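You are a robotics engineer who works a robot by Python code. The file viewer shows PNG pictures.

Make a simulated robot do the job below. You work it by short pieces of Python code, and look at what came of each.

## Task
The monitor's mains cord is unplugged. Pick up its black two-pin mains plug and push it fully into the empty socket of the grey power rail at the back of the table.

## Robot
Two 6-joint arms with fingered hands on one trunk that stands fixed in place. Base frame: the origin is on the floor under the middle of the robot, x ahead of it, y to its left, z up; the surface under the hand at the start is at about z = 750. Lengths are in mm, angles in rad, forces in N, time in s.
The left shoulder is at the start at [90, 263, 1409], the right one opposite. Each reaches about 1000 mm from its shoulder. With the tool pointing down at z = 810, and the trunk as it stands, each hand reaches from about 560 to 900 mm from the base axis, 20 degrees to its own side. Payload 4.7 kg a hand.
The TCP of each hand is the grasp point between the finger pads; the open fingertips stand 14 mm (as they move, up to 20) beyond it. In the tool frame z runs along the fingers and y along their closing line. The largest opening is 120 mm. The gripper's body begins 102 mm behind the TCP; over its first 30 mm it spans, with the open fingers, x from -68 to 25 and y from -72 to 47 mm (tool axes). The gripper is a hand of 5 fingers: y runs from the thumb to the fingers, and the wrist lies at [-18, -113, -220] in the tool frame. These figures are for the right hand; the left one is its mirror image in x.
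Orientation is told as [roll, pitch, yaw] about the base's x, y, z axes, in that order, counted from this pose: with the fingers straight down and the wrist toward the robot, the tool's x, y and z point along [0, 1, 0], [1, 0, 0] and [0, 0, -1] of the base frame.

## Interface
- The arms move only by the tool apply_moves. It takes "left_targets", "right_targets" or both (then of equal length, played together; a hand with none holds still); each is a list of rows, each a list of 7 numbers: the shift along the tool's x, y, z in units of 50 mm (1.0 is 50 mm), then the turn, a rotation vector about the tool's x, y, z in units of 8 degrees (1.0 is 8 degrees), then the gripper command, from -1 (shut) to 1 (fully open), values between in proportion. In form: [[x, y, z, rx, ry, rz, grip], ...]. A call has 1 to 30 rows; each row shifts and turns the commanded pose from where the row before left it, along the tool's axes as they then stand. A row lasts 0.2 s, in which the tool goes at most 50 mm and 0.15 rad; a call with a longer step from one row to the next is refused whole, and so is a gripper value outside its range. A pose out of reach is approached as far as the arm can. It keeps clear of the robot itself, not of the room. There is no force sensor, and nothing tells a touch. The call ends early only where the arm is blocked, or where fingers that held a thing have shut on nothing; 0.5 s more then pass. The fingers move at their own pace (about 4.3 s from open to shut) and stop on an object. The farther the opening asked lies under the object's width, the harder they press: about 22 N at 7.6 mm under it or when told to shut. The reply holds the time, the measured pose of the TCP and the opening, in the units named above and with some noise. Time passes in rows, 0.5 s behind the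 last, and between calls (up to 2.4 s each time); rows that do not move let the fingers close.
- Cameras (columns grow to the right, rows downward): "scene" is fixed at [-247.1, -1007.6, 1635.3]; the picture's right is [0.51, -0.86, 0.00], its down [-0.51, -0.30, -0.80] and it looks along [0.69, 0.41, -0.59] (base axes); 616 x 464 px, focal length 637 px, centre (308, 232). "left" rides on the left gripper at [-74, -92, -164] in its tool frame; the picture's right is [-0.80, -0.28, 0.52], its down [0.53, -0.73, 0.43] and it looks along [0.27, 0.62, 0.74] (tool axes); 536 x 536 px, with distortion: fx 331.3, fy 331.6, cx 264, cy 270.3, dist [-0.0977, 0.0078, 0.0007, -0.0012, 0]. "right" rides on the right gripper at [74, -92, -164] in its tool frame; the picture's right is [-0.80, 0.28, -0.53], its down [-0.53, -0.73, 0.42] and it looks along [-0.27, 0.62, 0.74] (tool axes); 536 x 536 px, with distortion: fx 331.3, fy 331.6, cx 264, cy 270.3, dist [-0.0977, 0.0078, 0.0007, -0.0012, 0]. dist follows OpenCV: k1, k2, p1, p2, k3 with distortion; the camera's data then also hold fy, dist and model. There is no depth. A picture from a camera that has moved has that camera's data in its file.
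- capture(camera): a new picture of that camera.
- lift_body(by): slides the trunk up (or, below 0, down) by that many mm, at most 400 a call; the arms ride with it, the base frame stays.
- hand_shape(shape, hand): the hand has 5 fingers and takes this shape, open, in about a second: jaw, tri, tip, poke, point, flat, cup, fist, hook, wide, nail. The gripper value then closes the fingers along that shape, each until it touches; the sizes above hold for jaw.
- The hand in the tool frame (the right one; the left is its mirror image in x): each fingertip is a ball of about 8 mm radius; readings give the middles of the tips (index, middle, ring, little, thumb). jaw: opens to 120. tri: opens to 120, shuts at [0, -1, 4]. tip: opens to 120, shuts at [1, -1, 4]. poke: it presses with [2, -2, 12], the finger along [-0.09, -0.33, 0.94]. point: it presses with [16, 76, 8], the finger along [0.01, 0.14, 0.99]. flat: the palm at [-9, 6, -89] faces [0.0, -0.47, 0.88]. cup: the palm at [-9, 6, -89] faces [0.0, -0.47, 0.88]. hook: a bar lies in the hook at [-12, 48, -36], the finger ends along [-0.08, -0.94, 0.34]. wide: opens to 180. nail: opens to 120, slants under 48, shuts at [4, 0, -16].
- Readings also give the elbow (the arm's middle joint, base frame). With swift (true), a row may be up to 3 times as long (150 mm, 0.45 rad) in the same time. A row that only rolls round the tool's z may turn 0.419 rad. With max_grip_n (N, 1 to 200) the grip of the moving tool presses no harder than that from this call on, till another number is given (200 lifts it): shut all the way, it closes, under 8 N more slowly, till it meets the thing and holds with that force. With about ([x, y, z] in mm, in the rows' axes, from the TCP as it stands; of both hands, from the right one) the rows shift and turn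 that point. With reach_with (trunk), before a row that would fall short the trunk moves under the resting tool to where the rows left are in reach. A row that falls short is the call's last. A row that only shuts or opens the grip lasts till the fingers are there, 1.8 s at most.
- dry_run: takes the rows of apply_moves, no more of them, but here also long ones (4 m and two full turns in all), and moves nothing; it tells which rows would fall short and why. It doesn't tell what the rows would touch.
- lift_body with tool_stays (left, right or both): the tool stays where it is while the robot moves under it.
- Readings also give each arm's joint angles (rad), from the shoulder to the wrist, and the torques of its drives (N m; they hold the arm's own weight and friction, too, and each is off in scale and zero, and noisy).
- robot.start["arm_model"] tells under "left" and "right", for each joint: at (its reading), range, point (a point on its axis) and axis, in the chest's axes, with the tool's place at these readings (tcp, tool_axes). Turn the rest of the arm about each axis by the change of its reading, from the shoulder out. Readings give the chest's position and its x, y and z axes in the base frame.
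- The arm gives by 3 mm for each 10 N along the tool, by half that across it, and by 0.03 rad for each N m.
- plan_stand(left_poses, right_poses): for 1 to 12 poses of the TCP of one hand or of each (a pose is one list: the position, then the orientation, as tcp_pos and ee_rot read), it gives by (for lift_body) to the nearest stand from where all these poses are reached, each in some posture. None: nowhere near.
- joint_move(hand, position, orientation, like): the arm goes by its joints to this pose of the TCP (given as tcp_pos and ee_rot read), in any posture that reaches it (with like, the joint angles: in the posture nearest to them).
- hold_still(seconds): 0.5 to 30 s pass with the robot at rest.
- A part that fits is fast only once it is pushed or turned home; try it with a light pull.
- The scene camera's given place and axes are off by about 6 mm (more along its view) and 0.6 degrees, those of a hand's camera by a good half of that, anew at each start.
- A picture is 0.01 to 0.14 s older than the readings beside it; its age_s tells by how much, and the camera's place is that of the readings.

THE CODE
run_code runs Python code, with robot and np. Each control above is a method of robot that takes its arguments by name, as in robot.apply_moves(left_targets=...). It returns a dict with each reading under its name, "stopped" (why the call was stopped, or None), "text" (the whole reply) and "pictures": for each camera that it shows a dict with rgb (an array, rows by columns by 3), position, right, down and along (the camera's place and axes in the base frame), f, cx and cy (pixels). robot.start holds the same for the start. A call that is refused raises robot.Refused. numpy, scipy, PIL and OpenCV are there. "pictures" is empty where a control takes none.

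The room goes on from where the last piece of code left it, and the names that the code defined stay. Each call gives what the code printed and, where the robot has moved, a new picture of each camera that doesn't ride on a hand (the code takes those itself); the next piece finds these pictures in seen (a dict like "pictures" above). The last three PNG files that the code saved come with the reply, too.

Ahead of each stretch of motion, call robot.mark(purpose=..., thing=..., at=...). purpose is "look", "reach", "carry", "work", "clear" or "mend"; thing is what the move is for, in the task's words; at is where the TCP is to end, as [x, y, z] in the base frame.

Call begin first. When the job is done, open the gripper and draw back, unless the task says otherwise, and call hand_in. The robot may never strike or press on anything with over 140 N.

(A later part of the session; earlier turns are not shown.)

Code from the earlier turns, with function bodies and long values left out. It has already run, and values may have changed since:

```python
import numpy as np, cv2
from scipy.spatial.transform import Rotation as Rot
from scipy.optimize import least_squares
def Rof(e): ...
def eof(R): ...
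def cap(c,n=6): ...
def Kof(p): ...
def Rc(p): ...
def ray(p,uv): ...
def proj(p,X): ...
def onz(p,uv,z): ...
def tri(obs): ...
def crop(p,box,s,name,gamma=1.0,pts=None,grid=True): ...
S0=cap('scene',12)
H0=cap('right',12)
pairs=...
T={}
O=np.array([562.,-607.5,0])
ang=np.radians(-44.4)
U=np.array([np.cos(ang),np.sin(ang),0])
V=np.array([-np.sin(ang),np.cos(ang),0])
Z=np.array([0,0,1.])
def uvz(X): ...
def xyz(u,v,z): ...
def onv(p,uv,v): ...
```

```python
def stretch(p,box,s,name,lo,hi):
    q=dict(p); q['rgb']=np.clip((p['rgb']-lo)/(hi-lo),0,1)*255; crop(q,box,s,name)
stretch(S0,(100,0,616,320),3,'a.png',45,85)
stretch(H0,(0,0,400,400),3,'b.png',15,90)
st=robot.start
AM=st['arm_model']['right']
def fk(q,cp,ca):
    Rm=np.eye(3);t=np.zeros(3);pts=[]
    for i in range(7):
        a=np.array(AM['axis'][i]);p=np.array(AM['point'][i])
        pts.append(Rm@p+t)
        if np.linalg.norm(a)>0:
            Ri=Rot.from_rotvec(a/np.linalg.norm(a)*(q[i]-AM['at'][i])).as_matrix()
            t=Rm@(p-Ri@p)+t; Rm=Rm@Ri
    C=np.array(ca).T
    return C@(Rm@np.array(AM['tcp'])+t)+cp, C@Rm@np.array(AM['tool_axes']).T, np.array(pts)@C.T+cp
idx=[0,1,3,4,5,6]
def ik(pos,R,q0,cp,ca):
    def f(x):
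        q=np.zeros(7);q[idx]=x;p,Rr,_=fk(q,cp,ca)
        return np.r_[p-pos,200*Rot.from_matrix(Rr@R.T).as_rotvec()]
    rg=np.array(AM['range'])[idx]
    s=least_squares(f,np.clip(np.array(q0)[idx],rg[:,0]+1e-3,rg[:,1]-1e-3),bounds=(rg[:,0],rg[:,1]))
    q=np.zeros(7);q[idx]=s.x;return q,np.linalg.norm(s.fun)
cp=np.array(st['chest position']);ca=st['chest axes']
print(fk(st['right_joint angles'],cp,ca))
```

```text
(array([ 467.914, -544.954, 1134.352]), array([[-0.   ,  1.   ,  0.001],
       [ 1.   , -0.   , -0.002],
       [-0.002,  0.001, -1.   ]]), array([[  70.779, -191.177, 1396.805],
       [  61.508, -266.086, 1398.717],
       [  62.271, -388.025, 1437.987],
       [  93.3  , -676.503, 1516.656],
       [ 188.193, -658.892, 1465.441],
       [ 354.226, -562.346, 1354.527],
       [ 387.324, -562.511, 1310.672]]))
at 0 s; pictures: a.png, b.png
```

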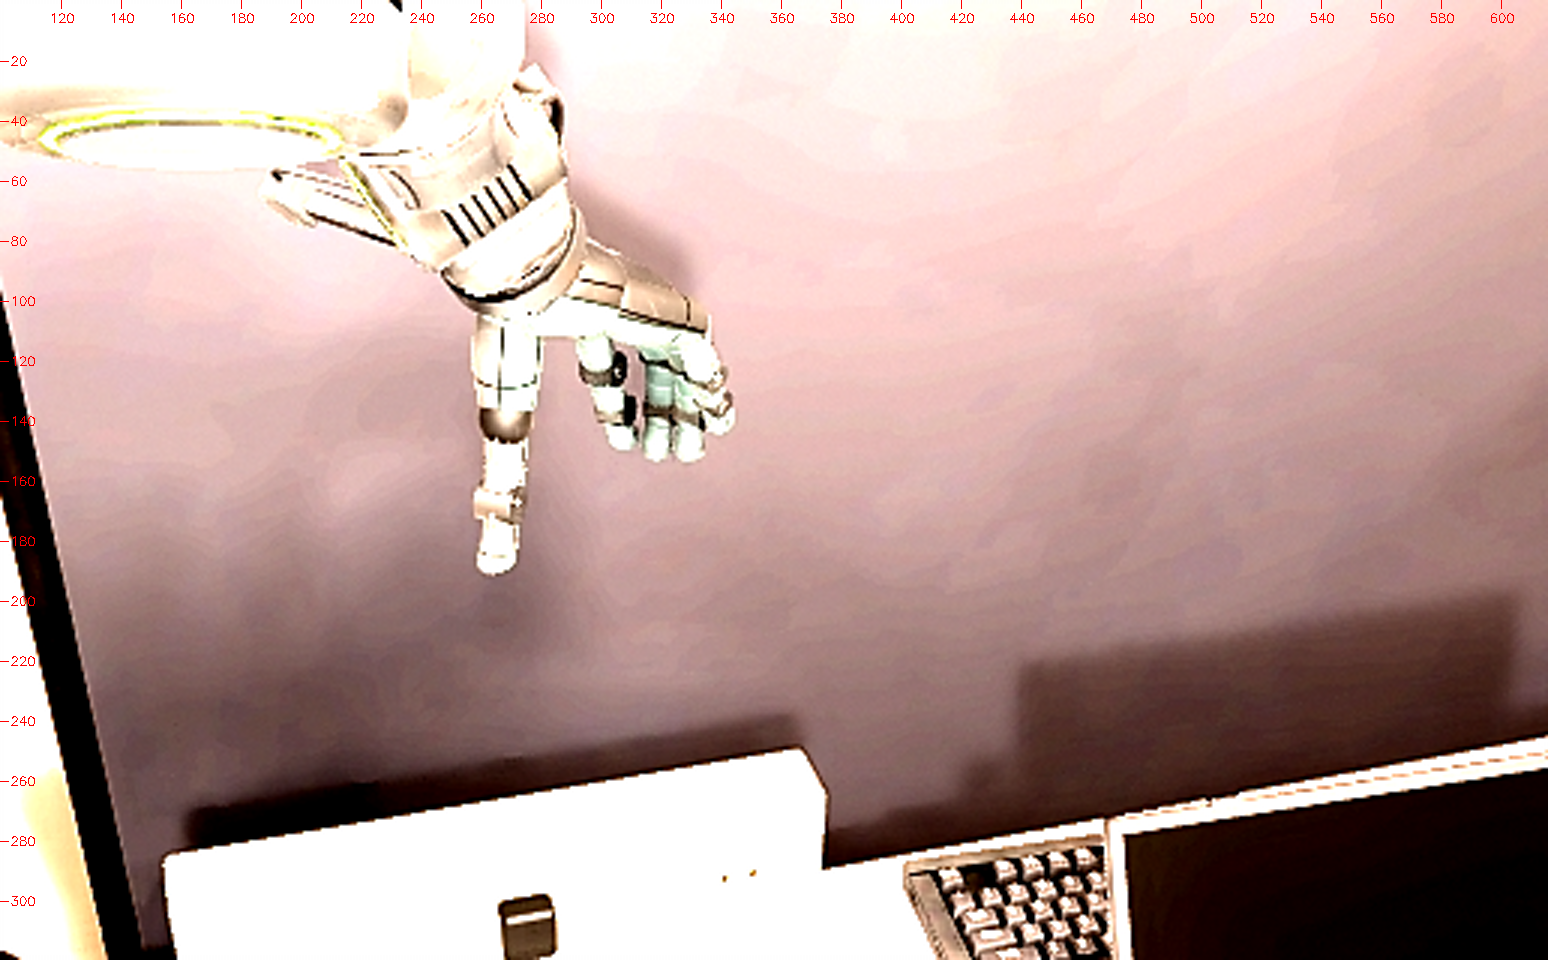

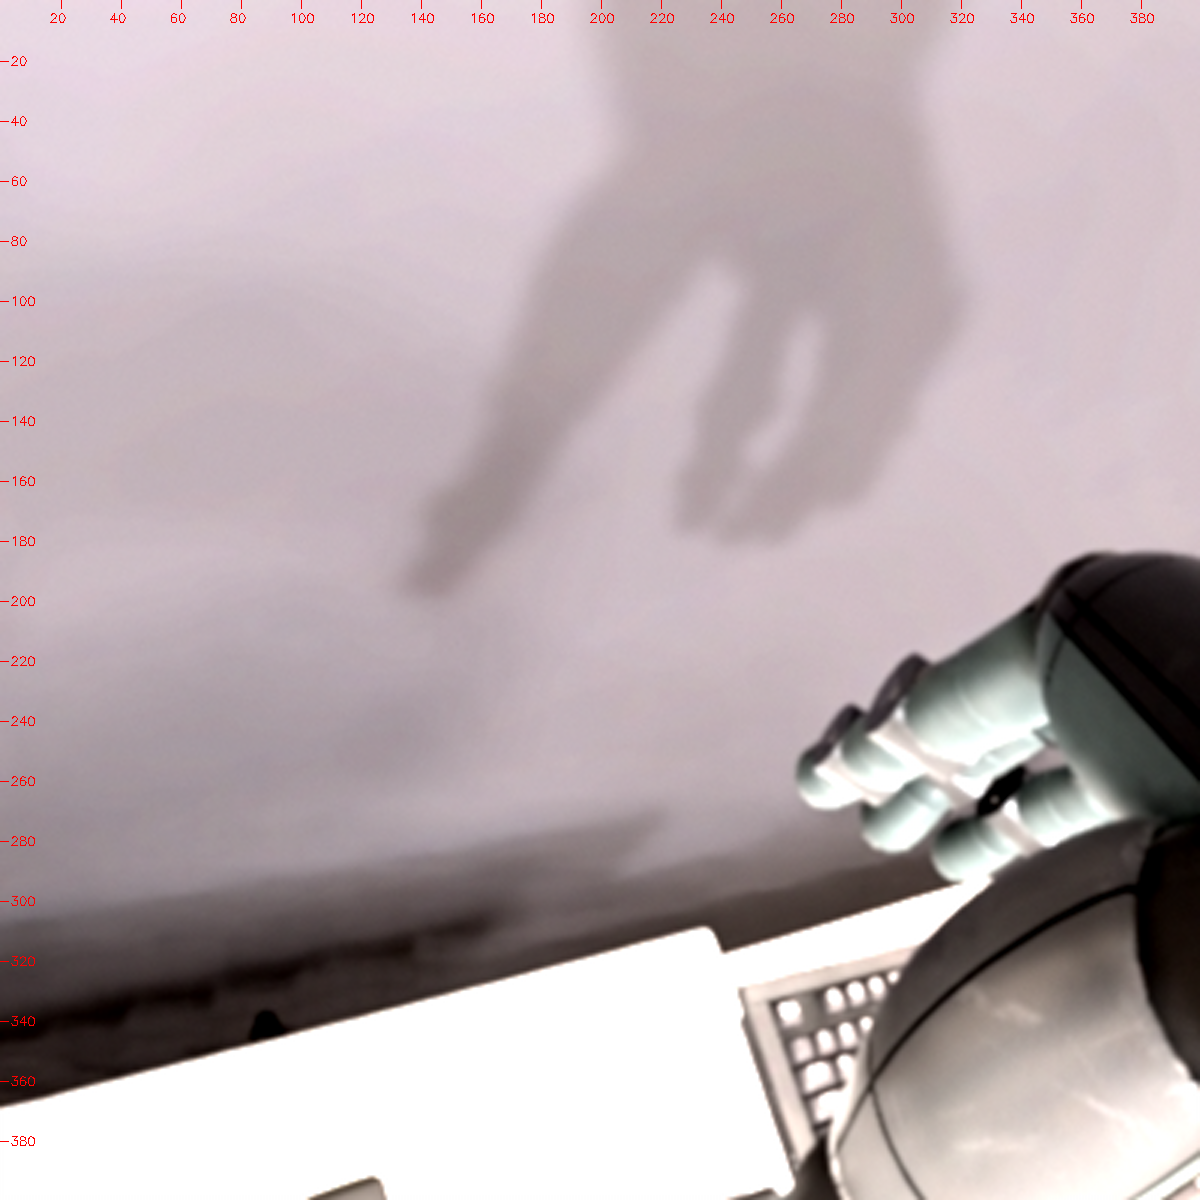

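```python
for a,b in [((366,237),(222,270)),((329,85),(323,98))]:
    X,e=tri([(S0,a),(H0,b)]);print(uvz(X),e)
def Ryz(y,z):
    y=np.array(y,float);y/=np.linalg.norm(y);z=np.array(z,float);z-=y*(z@y);z/=np.linalg.norm(z);return np.array([np.cross(y,z),y,z]).T
d=np.radians
def pickR(lean,yaw=-5):
    w=U*np.cos(d(yaw))+V*np.sin(d(yaw)); s=np.cross(-Z,w)
    return Ryz(s,-Z*np.cos(d(lean))-w*np.sin(d(lean)))
def insR(pitch): return Ryz(U,V*np.cos(d(pitch))-Z*np.sin(d(pitch)))
from scipy.spatial.transform import Slerp
def sim(wps,q,dz,n=6):
    for (p0,Ra),(p1,Rb) in zip(wps[:-1],wps[1:]):
        sl=Slerp([0,1],Rot.from_matrix([Ra,Rb]))
        for t in np.linspace(0,1,n+1)[1:]:
            q,e=ik(p0+(p1-p0)*t,sl(t).as_matrix(),q,cp+dz*Z,ca)
            pts=fk(q,cp+dz*Z,ca)[2]
            if t in(.5,1): print(round(t,2),q.round(2),round(e,1),'elb',uvz(pts[3]).round(0),'wr',uvz(pts[5]).round(0))
p0=np.array(st['right_tcp_pos']);Rs=Rof(st['right_ee_rot'])
for dz in [0,-100,-200]:
  for lean in [0,10]:
    print('dz',dz,'lean',lean)
    sim([(p0,Rs),(xyz(70,-95,900),pickR(lean)),(xyz(70,-95,790),pickR(lean)),(xyz(0,-70,835),insR(26+lean)),(xyz(0,-12,832),insR(26+lean))],st['right_joint angles'],dz)
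print(robot.plan_stand(right_poses=[list(xyz(70,-95,790))+list(eof(pickR(10))),list(xyz(0,-12,832))+list(eof(insR(36)))])['text'])
```

```text
[ 87.469 137.24  838.431] [array([-1.9,  1.8]), array([ 2.7, -1.6])]
[   6.498  143.751 1184.826] [array([ 0. , -0.6]), array([-0.7,  1.2])]
dz 0 lean 0
0.5 [ 0.11  0.95  0.    1.92  0.35 -1.8   1.37] 0.0 elb [-294. -296. 1156.] wr [-128.  -26. 1237.]
1.0 [ 0.55  0.72  0.    0.88  0.09 -1.89  2.06] 0.0 elb [-234. -117. 1151.] wr [  62.   20. 1120.]
0.5 [ 0.59  0.67  0.    0.66  0.05 -1.72  2.07] 0.0 elb [-236.  -89. 1147.] wr [  62.   20. 1065.]
1.0 [ 0.75  0.62  0.    0.17 -0.03 -1.37  2.1 ] 2.7 elb [-218.  -27. 1182.] wr [  58.   18. 1012.]
0.5 [-0.04  0.76  0.    1.41  0.29 -0.96  1.92] 0.0 elb [-373. -299. 1085.] wr [-107. -123. 1012.]
1.0 [-0.1   0.78  0.    0.95  2.63 -0.57 -0.68] 0.0 elb [-386. -321. 1092.] wr [-113. -276.  915.]
0.5 [-0.08  0.75  0.    0.99  2.57 -0.52 -0.64] 0.0 elb [-387. -310. 1084.] wr [-113. -247.  914.]
1.0 [-0.06  0.72  0.    1.03  2.49 -0.47 -0.59] 0.0 elb [-387. -297. 1075.] wr [-113. -218.  913.]
dz 0 lean 10
0.5 [ 0.18  0.94  0.    1.85  0.38 -1.88  1.28] 0.0 elb [-282. -277. 1155.] wr [-107.  -14. 1244.]
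1.0 [ 0.71  0.73  0.    0.53  0.08 -1.83  1.91] 0.0 elb [-206.  -72. 1194.] wr [ 101.   16. 1120.]
0.5 [ 0.82  0.68  0.    0.17  0.03 -1.54  1.93] 6.7 elb [-199.  -29. 1214.] wr [  91.   14. 1068.]
1.0 [ 0.76  0.64  0.    0.17  0.04 -1.42  1.97] 23.6 elb [-213.  -33. 1188.] wr [  67.    8. 1023.]
0.5 [ 0.03  0.77  0.    1.37  0.35 -1.13  1.77] 0.0 elb [-349. -280. 1091.] wr [ -79. -105. 1032.]
1.0 [-0.15  0.82  0.    1.13  2.25 -0.4  -0.37] 0.0 elb [-391. -341. 1104.] wr [-113. -259.  950.]
0.5 [-0.12  0.79  0.    1.16  2.11 -0.37 -0.25] 0.0 elb [-390. -328. 1094.] wr [-113. -230.  949.]
1.0 [-0.09  0.75  0.    1.18  1.95 -0.34 -0.12] 0.0 elb [-389. -313. 1084.] wr [-113. -201.  947.]
dz -100 lean 0
0.5 [ 0.2   1.15  0.    2.    0.58 -1.92  1.46] 0.0 elb [-253. -311. 1135.] wr [-128.  -26. 1237.]
1.0 [ 0.58  0.83  0.    0.99  0.17 -2.01  1.99] 29.7 elb [-213. -138. 1087.] wr [  80.    7. 1109.]
0.5 [ 0.54  0.77  0.    0.99  0.12 -2.01  2.05] 0.3 elb [-228. -131. 1061.] wr [  62.   19. 1065.]
1.0 [ 0.55  0.72  0.    0.84  0.08 -1.86  2.06] 0.0 elb [-235. -113. 1049.] wr [  62.   20. 1010.]
0.5 [-0.08  0.93  0.    1.66  0.42 -1.15  2.02] 0.0 elb [-348. -343. 1040.] wr [-107. -123. 1012.]
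1.0 [-0.25  0.95  0.    1.32  2.58 -0.37 -0.41] 0.0 elb [-389. -389. 1051.] wr [-113. -276.  916.]
0.5 [-0.22  0.92  0.    1.36  2.41 -0.32 -0.28] 0.0 elb [-388. -376. 1038.] wr [-113. -247.  914.]
1.0 [-0.18  0.88  0.    1.38  2.22 -0.3  -0.11] 0.0 elb [-386. -361. 1025.] wr [-113. -218.  913.]
dz -100 lean 10
0.5 [ 0.27  1.12  0.    1.93  0.6  -2.01  1.35] 0.5 elb [-243. -290. 1128.] wr [-107.  -15. 1244.]
1.0 [ 0.8   0.8   0.    0.58  0.07 -2.01  1.81] 19.8 elb [-185.  -74. 1136.] wr [ 128.   18. 1111.]
0.5 [ 0.67  0.77  0.    0.72  0.11 -1.98  1.9 ] 0.0 elb [-206.  -96. 1093.] wr [ 101.   16. 1065.]
1.0 [ 0.73  0.72  0.    0.47  0.07 -1.78  1.91] 0.0 elb [-205.  -64. 1097.] wr [ 101.   16. 1010.]
0.5 [ 0.01  0.93  0.    1.6   0.49 -1.32  1.86] 0.0 elb [-325. -321. 1043.] wr [ -79. -105. 1032.]
1.0 [-0.27  1.    0.    1.44  1.95 -0.28  0.15] 0.0 elb [-383. -400. 1071.] wr [-113. -259.  950.]
0.5 [-0.23  0.96  0.    1.47  1.69 -0.28  0.38] 0.0 elb [-381. -386. 1055.] wr [-113. -230.  949.]
1.0 [-0.19  0.92  0.    1.49  1.46 -0.3   0.58] 0.0 elb [-378. -370. 1040.] wr [-113. -201.  947.]
dz -200 lean 0
0.5 [ 0.33  1.33  0.    2.02  0.81 -2.    1.5 ] 0.0 elb [-226. -315. 1118.] wr [-128.  -26. 1237.]
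1.0 [ 0.4   1.09  0.    1.4   0.62 -2.01  2.17] 69.6 elb [-221. -252. 1035.] wr [  31.  -59. 1118.]
0.5 [ 0.53  0.92  0.    1.15  0.32 -2.01  2.02] 51.4 elb [-213. -179. 1001.] wr [  68.  -19. 1054.]
1.0 [ 0.58  0.82  0.    0.99  0.16 -2.01  2.  ] 24.5 elb [-216. -136.  982.] wr [  77.   10. 1001.]
0.5 [-0.1   1.15  0.    1.82  0.59 -1.26  2.14] 0.0 elb [-314. -377. 1022.] wr [-107. -123. 1012.]
1.0 [-0.38  1.18  0.    1.56 -0.4   0.21  2.81] 0.0 elb [-371. -435. 1041.] wr [-113. -276.  916.]
0.5 [-0.33  1.13  0.    1.58 -0.64  0.18  3.  ] 4.6 elb [-369. -423. 1020.] wr [-114. -250.  909.]
1.0 [-0.27  1.07  0.    1.58 -0.69  0.19  3.  ] 14.8 elb [-370. -407.  994.] wr [-113. -229.  896.]
dz -200 lean 10
0.5 [ 0.35  1.33  0.    1.96  0.87 -2.01  1.43] 10.5 elb [-224. -312. 1121.] wr [-110.  -30. 1243.]
1.0 [ 1.1   0.85  0.    0.21 -0.1  -2.01  1.69] 40.8 elb [-158.  -27. 1144.] wr [ 164.   23. 1106.]
0.5 [ 0.94  0.82  0.    0.4  -0.01 -2.01  1.75] 32.3 elb [-169.  -49. 1084.] wr [ 149.   21. 1052.]
1.0 [ 0.77  0.8   0.    0.62  0.08 -2.01  1.83] 16.2 elb [-190.  -80. 1026.] wr [ 122.   17. 1002.]
0.5 [ 0.01  1.14  0.    1.76  0.67 -1.43  1.96] 0.0 elb [-293. -352. 1017.] wr [ -79. -105. 1032.]
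1.0 [-0.39  1.25  0.    1.65  1.74 -0.16  0.63] 0.0 elb [-359. -439. 1071.] wr [-113. -259.  950.]
0.5 [-0.33  1.2   0.    1.68  1.36 -0.22  0.98] 0.0 elb [-355. -427. 1048.] wr [-113. -230.  949.]
1.0 [-0.26  1.15  0.    1.7   1.14 -0.29  1.15] 0.0 elb [-351. -412. 1025.] wr [-113. -201.  947.]
by: None
at 0 s; pictures: scene
```

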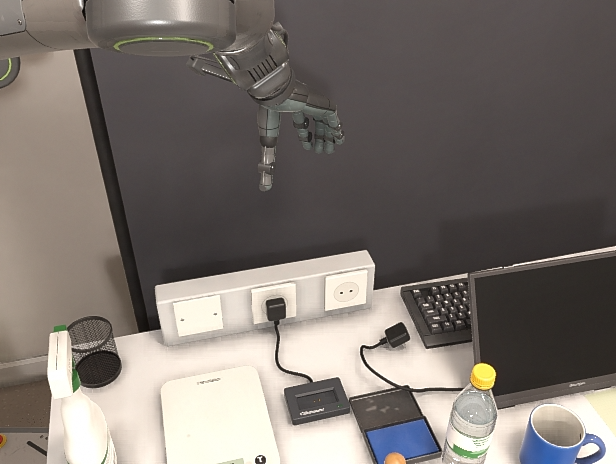

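```python
crop(S0,(0,300,200,464),6,'a.png',2.5)
for z in [960,1000,1030,1060]:
    print(z,[uvz(onz(S0,q,z)).round(0) for q in [(60,327),(51,334),(69,333),(49,378),(70,376)]])
print('table left edge',uvz(onz(S0,(50,420),762)),uvz(onz(S0,(47,460),762)))
for lean in [0,5,10,15]:
    print(lean,robot.plan_stand(right_poses=[list(xyz(70,-95,790))+list(eof(pickR(lean)))])['text'],robot.plan_stand(right_poses=[list(xyz(0,-12,832))+list(eof(insR(26+lean)))])['text'])
def rows_from(p,R,poses,grips):
    rows=[]
    for (p1,R1),g in zip(poses,grips):
        rows.append(list(R.T@(p1-p)/50)+list(Rot.from_matrix(R.T@R1).as_rotvec()/d(8))+[float(g)])
        p,R=p1,R1
    return [[float(x) for x in r] for r in rows]
def seg(p0,Ra,p1,Rb,n=None,ms=40,mr=0.13,ease=False):
    if n is None: n=max(1,int(np.ceil(max(np.linalg.norm(p1-p0)/ms,Rot.from_matrix(Ra.T@Rb).magnitude()/mr))))
    sl=Slerp([0,1],Rot.from_matrix([Ra,Rb])); ts=np.linspace(0,1,n+1)[1:]
    if ease: ts=np.clip(0.5*ts+0.5*(3*ts**2-2*ts**3),0,1)
    return [(p0+(p1-p0)*t,sl(t).as_matrix()) for t in ts]
ps=seg(p0,Rs,xyz(70,-95,900),pickR(10))
print(robot.dry_run(right_targets=rows_from(p0,Rs,ps,[0]*30))['text'])
```

```text
960 [array([-478., -103.,  960.]), array([-490., -114.,  960.]), array([-465., -119.,  960.]), array([-489., -201.,  960.]), array([-461., -204.,  960.])]
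1000 [array([-468., -147., 1000.]), array([-479., -158., 1000.]), array([-455., -162., 1000.]), array([-477., -239., 1000.]), array([-451., -243., 1000.])]
1030 [array([-460., -180., 1030.]), array([-470., -191., 1030.]), array([-448., -195., 1030.]), array([-469., -268., 1030.]), array([-444., -272., 1030.])]
1060 [array([-452., -214., 1060.]), array([-462., -224., 1060.]), array([-440., -228., 1060.]), array([-460., -297., 1060.]), array([-437., -300., 1060.])]
table left edge [-537.733 -103.521  762.   ] [-538.078 -180.821  762.   ]
0 by: None by: -200.0
5 by: None by: -200.0
10 by: None by: -100.0
15 by: None by: -100.0
every row is in reach
right fingertips at the last pose, as now bent (base frame): [[495.0, -773.0, 898.0], [482.0, -758.0, 900.0], [469.0, -744.0, 909.0], [462.0, -732.0, 933.0], [595.0, -679.0, 900.0]]
at 0 s; pictures: scene, a.png
```

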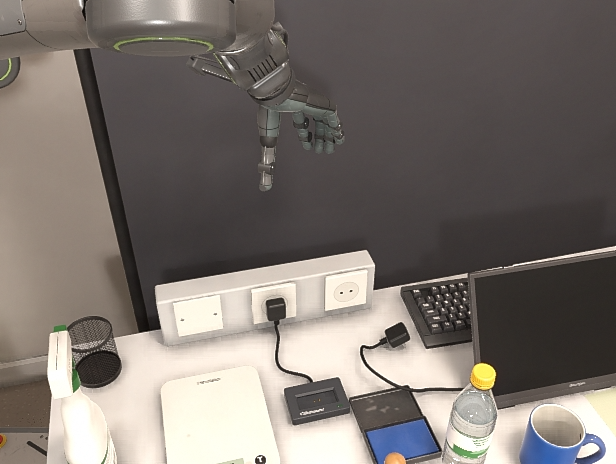

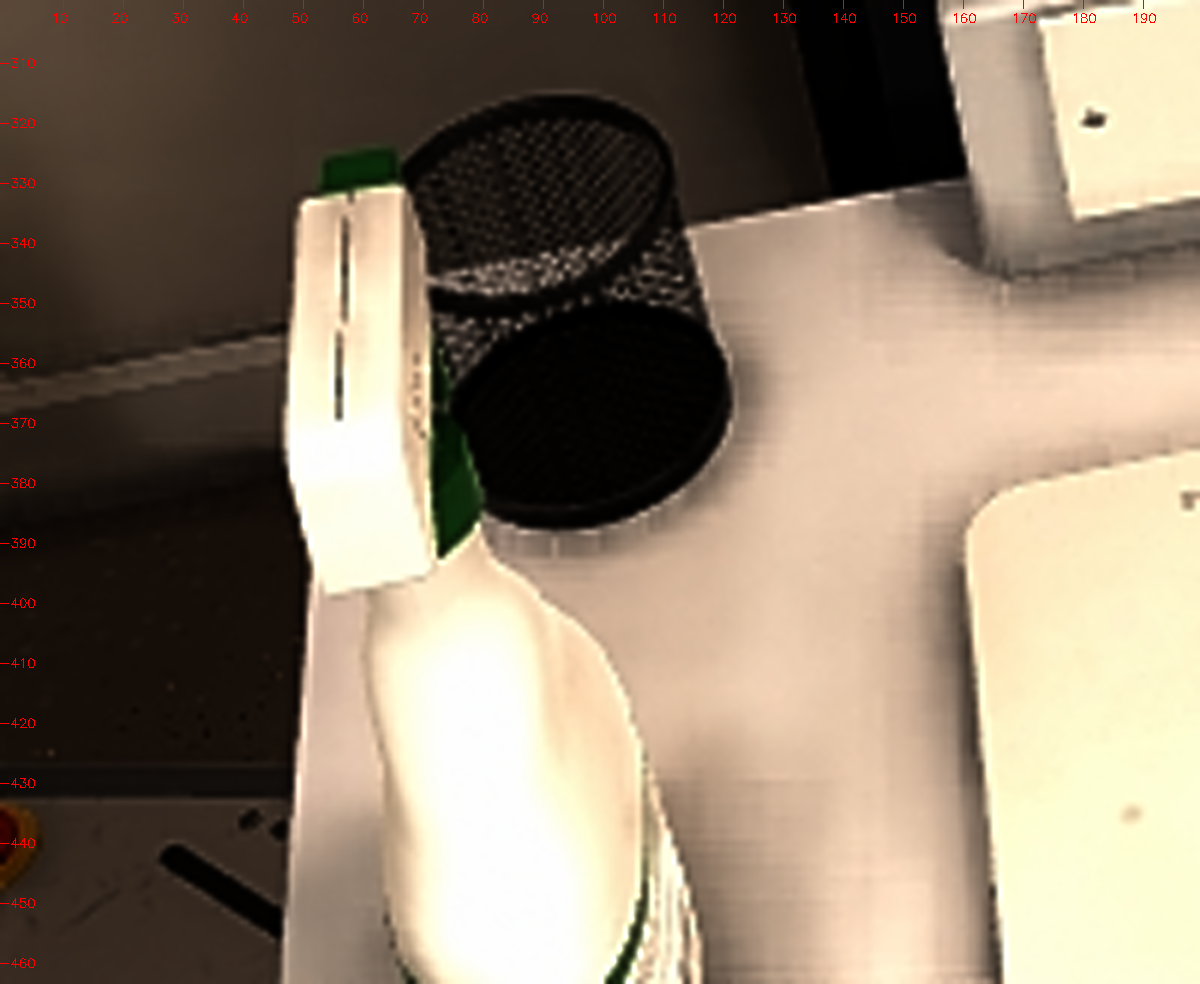

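```python
LOG=[]
def show(r):
    LOG.append(r)
    p=np.array(r['right_tcp_pos'])
    print('t',r['time'],'stopped',r['stopped'],'| uvz',uvz(p).round(1),'cmd',uvz(CP).round(1),'rot err deg',np.degrees(Rot.from_matrix(CR.T@Rof(r['right_ee_rot'])).as_rotvec()).round(2),'w',r['right_grip_width'])
    print(' q',r['right_joint angles'],'tau',r['right_joint torques'],'elb',uvz(r['right_elbow']).round(0),'chest',r['chest position'])
    print(' tips',r['right_fingertips'])
CP,CR=p0.copy(),Rs.copy()
def go(poses,grips,**kw):
    global CP,CR
    if np.isscalar(grips): grips=[grips]*len(poses)
    r=robot.apply_moves(right_targets=rows_from(CP,CR,poses,grips),**kw)
    CP,CR=poses[-1]; show(r); return r
pre=xyz(65,-95,905);Rp=pickR(10)
robot.mark(purpose='reach',thing='black two-pin mains plug',at=[float(x) for x in pre])
r=robot.hand_shape(shape='tri',hand='right'); show(r)
path=seg(CP,CR,pre,Rp,n=19)
gr=np.linspace(1,0.1,20)[1:]
r=go(path[:15],gr[:15])
print(r['text'])
H1=cap('right'); crop(H1,(0,0,536,536),2,'a.png',0.8)
```

```text
t 0.9 stopped None | uvz [-105.3  -21.5 1132.2] cmd [-105.8  -21.6 1132.1] rot err deg [0. 0. 0.] w 118.9
 q [-0.431, 1.888, 0.0, 2.168, 0.991, -0.55, 0.976] tau [11.05, 17.85, 1.17, -1.88, -0.6, 0.92, -0.41] elb [-287. -378. 1519.] chest [5.6, -4.1, 1396.5]
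 tips [[9.6, 67.9, 4.3], [-10.8, 67.4, 4.3], [-29.9, -7.4, -64.0], [-42.8, -10.6, -66.5], [-0.4, -68.7, 2.5]]
t 5.4 stopped None | uvz [ 17.  -77.8 971.3] cmd [ 29.  -79.5 952.8] rot err deg [ -0.96   0.63 -11.24] w 79.8
 q [0.309, 0.82, 0.0, 1.543, 0.202, -2.023, 1.525] tau [18.27, 19.43, 1.17, 5.4, -1.27, -0.11, -0.33] elb [-270. -213. 1135.] chest [7.4, -5.7, 1396.5]
 tips [[9.9, 48.9, 5.3], [-10.9, 48.3, 4.9], [-29.8, -9.4, -65.9], [-44.1, -9.8, -74.2], [0.6, -48.7, 3.8]]
time: 5.4
left_tcp_pos: [711.3, -61.6, 1236.5]
left_ee_rot: [0.001, 0.003, 0.001]
left_grip_width: 119.4
left_shape: jaw
left_fingertips: [[-6.9, 68.0, 3.5], [13.2, 67.9, 4.8], [33.0, 68.5, 0.3], [50.4, 67.2, -21.6], [-0.4, -69.0, 2.8]]
left_joint angles: [1.084, -0.328, 0.0, 1.543, -0.365, -1.944, 0.3]
left_joint torques: [35.13, -1.72, -0.57, 6.19, -0.73, 1.68, 0.28]
left_elbow: [410.6, 64.1, 1209.0]
right_tcp_pos: [519.7, -675.0, 971.3]
right_ee_rot: [-0.128, 0.05, -1.725]
right_grip_width: 79.8
right_shape: tri
right_fingertips: [[9.9, 48.9, 5.3], [-10.9, 48.3, 4.9], [-29.8, -9.4, -65.9], [-44.1, -9.8, -74.2], [0.6, -48.7, 3.8]]
right_joint angles: [0.309, 0.82, 0.0, 1.543, 0.202, -2.023, 1.525]
right_joint torques: [18.27, 19.43, 1.17, 5.4, -1.27, -0.11, -0.33]
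right_elbow: [220.2, -570.8, 1135.0]
right hand out of reach, approached as far as the arm can: row 14 (row 14: joint 5 at its end (1 is at the shoulder); short by 6.0 mm and 0.07 rad)
right joints allow a turn about the tool's z of: [0.0, -3.316]
trunk travel left (down, up): [-874.0, 66.0]
chest position: [7.4, -5.7, 1396.5]
chest axes: [[1.0, 0.0, -0.0041], [0.0, 1.0, 0.0029], [0.0041, -0.0029, 1.0]]
at 5 s; pictures: scene, a.png
```

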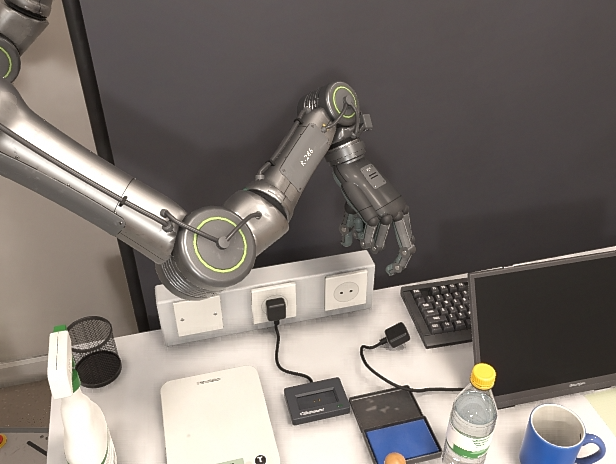

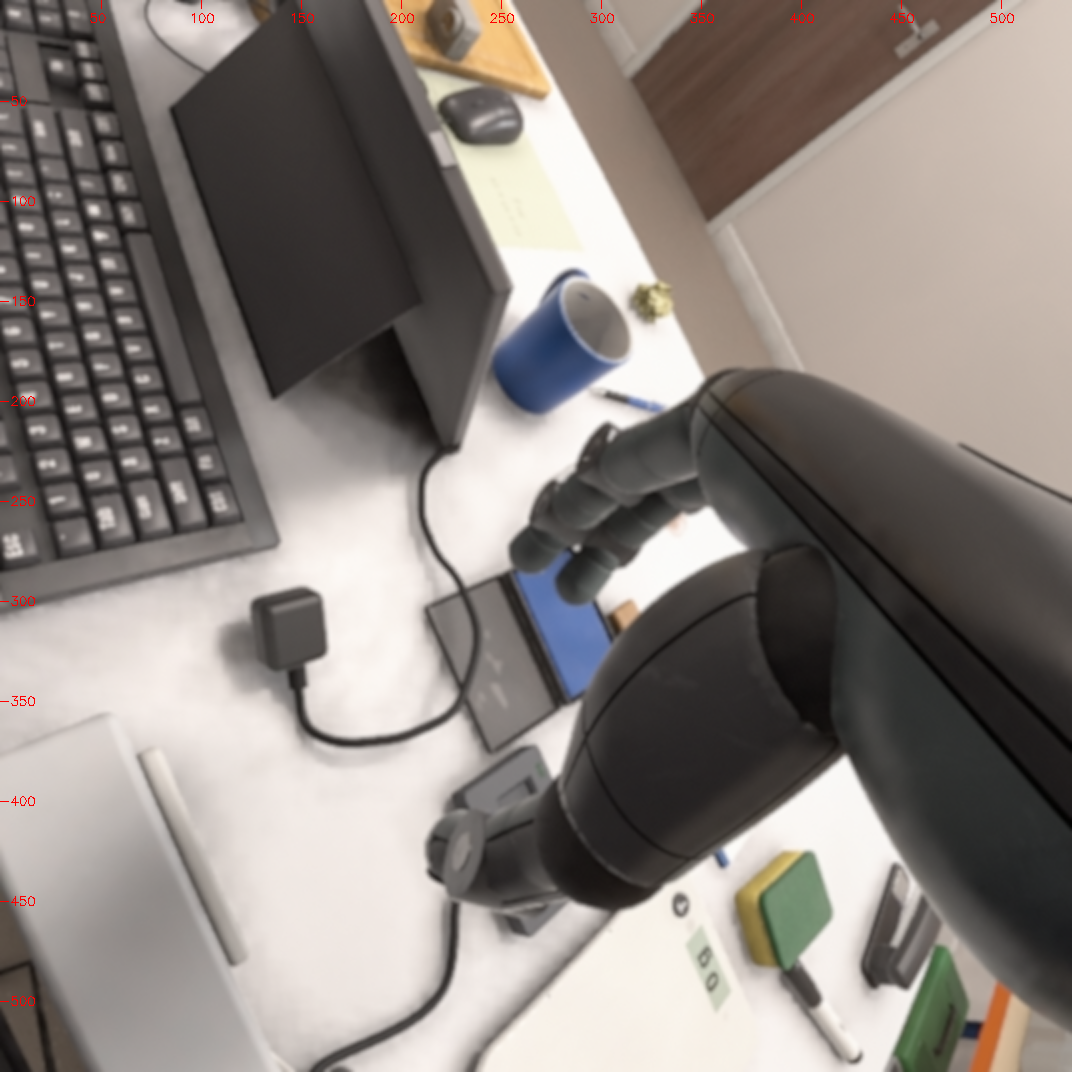

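```python
r1=r; H1['r']=r; H0['r']=st
S1=cap('scene')
crop(H1,(105,280,185,360),12,'a.png',0.55)
crop(H1,(0,180,330,536),3,'b.png',0.7)
def tipsw(r):
    R=Rof(r['right_ee_rot']);return np.array(r['right_fingertips'])@R.T+np.array(r['right_tcp_pos'])
crop(H1,(190,220,350,470),4,'c.png',0.55,pts=proj(H1,tipsw(r)))
for k in T: print(k,proj(H1,T[k]).round(1))
print([robot.capture(camera='right').get('right_tcp_pos') for i in range(3)],[robot.capture(camera='right')['pictures']['right']['position'] for i in range(3)])
```

```text
rail back R [[-21.6 388. ]]
rail front R [[ 58.1 356.8]]
plate3 TL [[130.9 482. ]]
plate3 TR [[ 80.7 375. ]]
plate3 BL [[103.5 464.5]]
plate2 TL [[214.3 640.7]]
plate2 TR [[163.4 552.6]]
plate2 BL [[170.3 596.8]]
plugA [[137.7 335.3]]
plugB [[133.4 303.6]]
dock TR [[233.4 398.7]]
dock TL [[265.3 471.4]]
dockpin1 [[268.6 421.5]]
dockpin2 [[265.9 415.5]]
pad TR [[217.6 301.8]]
pad TL [[248.1 377.3]]
blue TR [[258.5 286.5]]
esc [[  5.8 271.4]]
mon TL [[255.1 139.1]]
mon BL [[230.4 223.8]]
bend [[161.8 371.9]]
relief [[150. 343.]]
[None, None, None] [array([ 624.9, -605.3, 1129.2]), array([ 624.9, -605.3, 1129.2]), array([ 624.9, -605.3, 1129.2])]
at 5 s; pictures: a.png, b.png, c.png
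```

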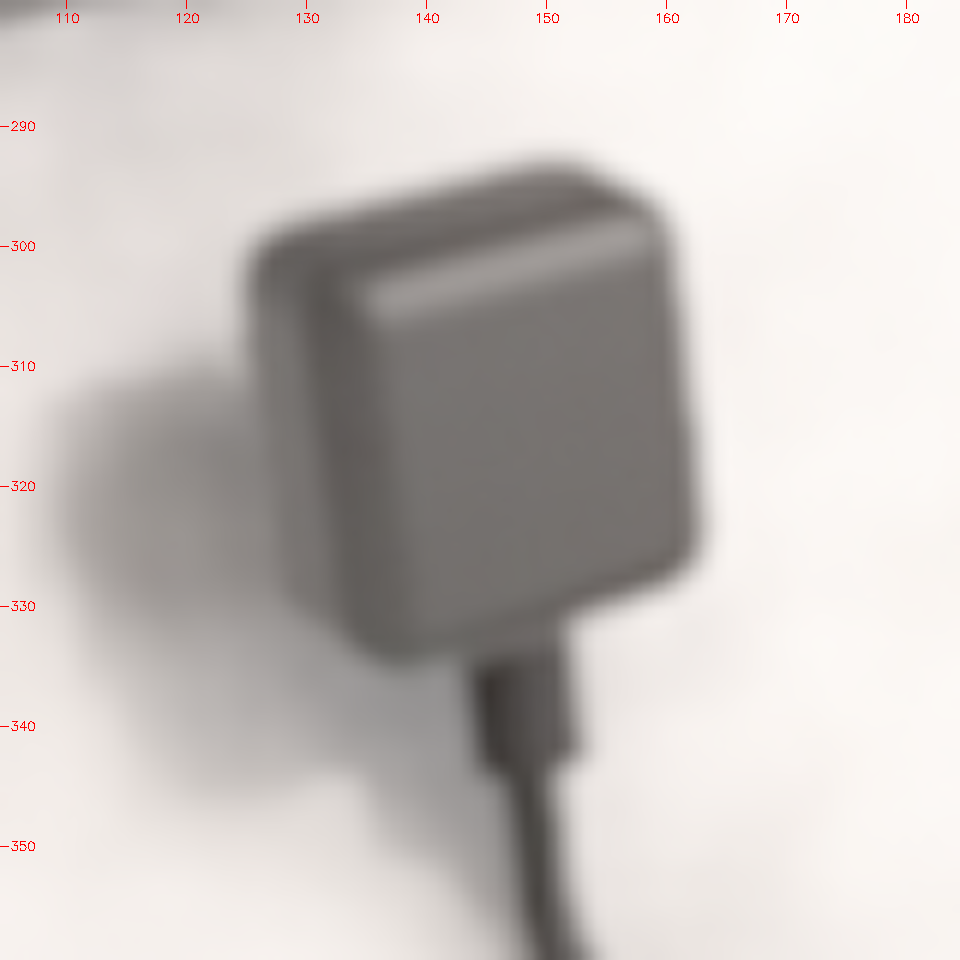

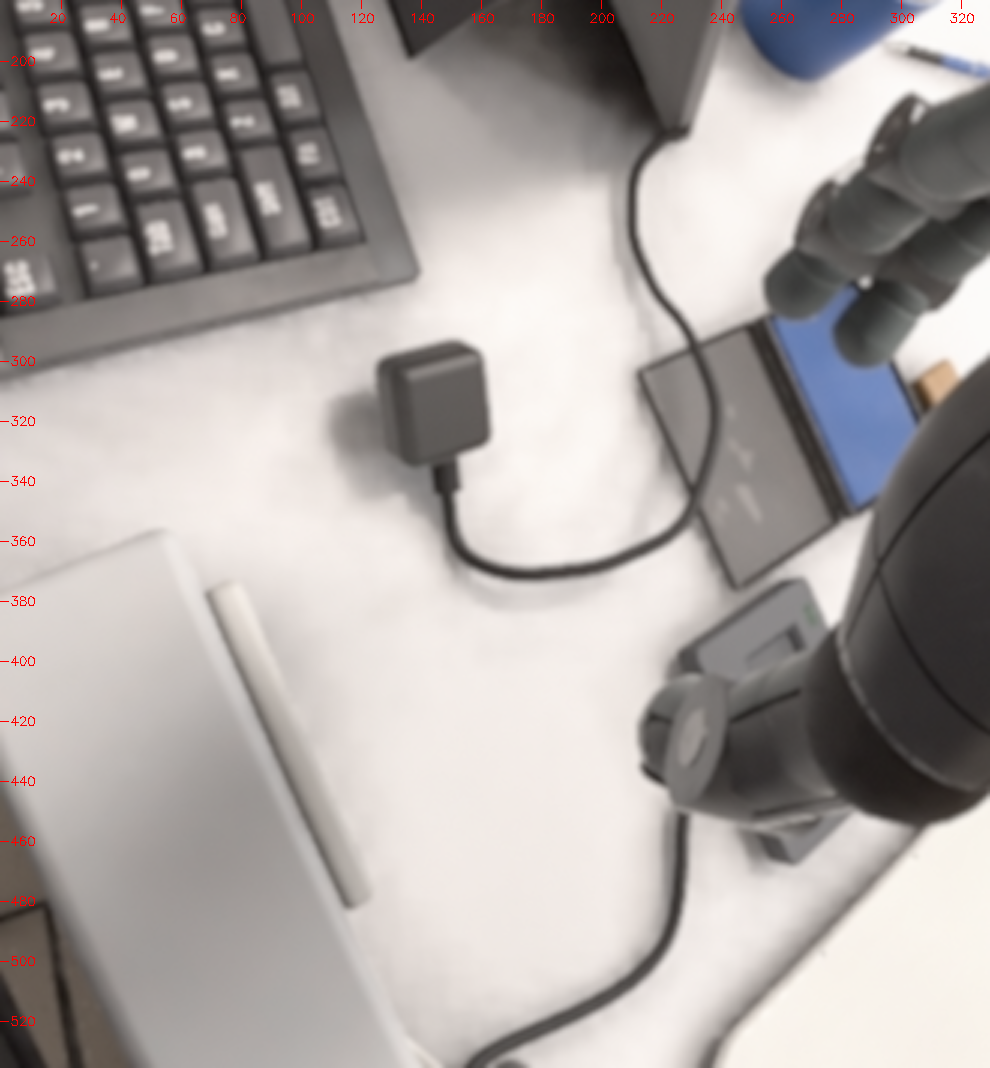

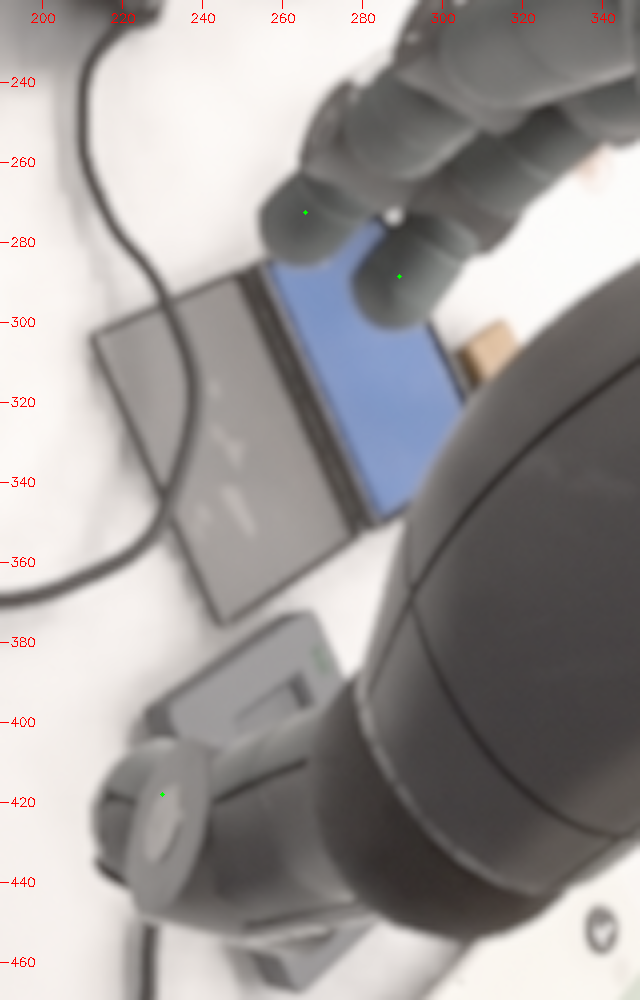

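```python
crop(S0,(250,120,355,200),12,'a.png',0.7,pts=proj(S0,tipsw(st)))
crop(S1,(325,210,425,290),12,'b.png',0.6,pts=proj(S1,tipsw(r1)))
crop(H1,(245,250,315,310),14,'c.png',0.55,pts=proj(H1,tipsw(r1)))
print(proj(S0,tipsw(st)),proj(S1,tipsw(r1)),proj(H1,tipsw(r1)),proj(H0,tipsw(st)))
for H in (H0,H1):
    R=Rof(H['r']['right_ee_rot']); print(R.T@(H['position']-H['r']['right_tcp_pos']),(R.T@Rc(H)).T.ravel())
```

```text
[[307.947 148.842]
 [318.502 152.628]
 [329.298 152.697]
 [339.265 143.853]
 [264.631 188.711]] [[397.583 270.152]
 [390.555 274.877]
 [362.249 227.534]
 [357.738 226.168]
 [346.884 246.101]] [[265.771 272.658]
 [289.402 288.593]
 [380.49  345.904]
 [415.205 355.831]
 [230.24  418.047]] [[278.37  258.387]
 [298.352 273.55 ]
 [322.325 283.438]
 [360.439 286.336]
 [219.865 464.253]]
[  74.73   -91.095 -164.678] [-0.803  0.278 -0.527 -0.532 -0.732  0.426 -0.267  0.622  0.736]
[  72.895  -92.816 -164.1  ] [-0.804  0.278 -0.525 -0.531 -0.733  0.425 -0.266  0.621  0.737]
at 5 s; pictures: a.png, b.png, c.png
```

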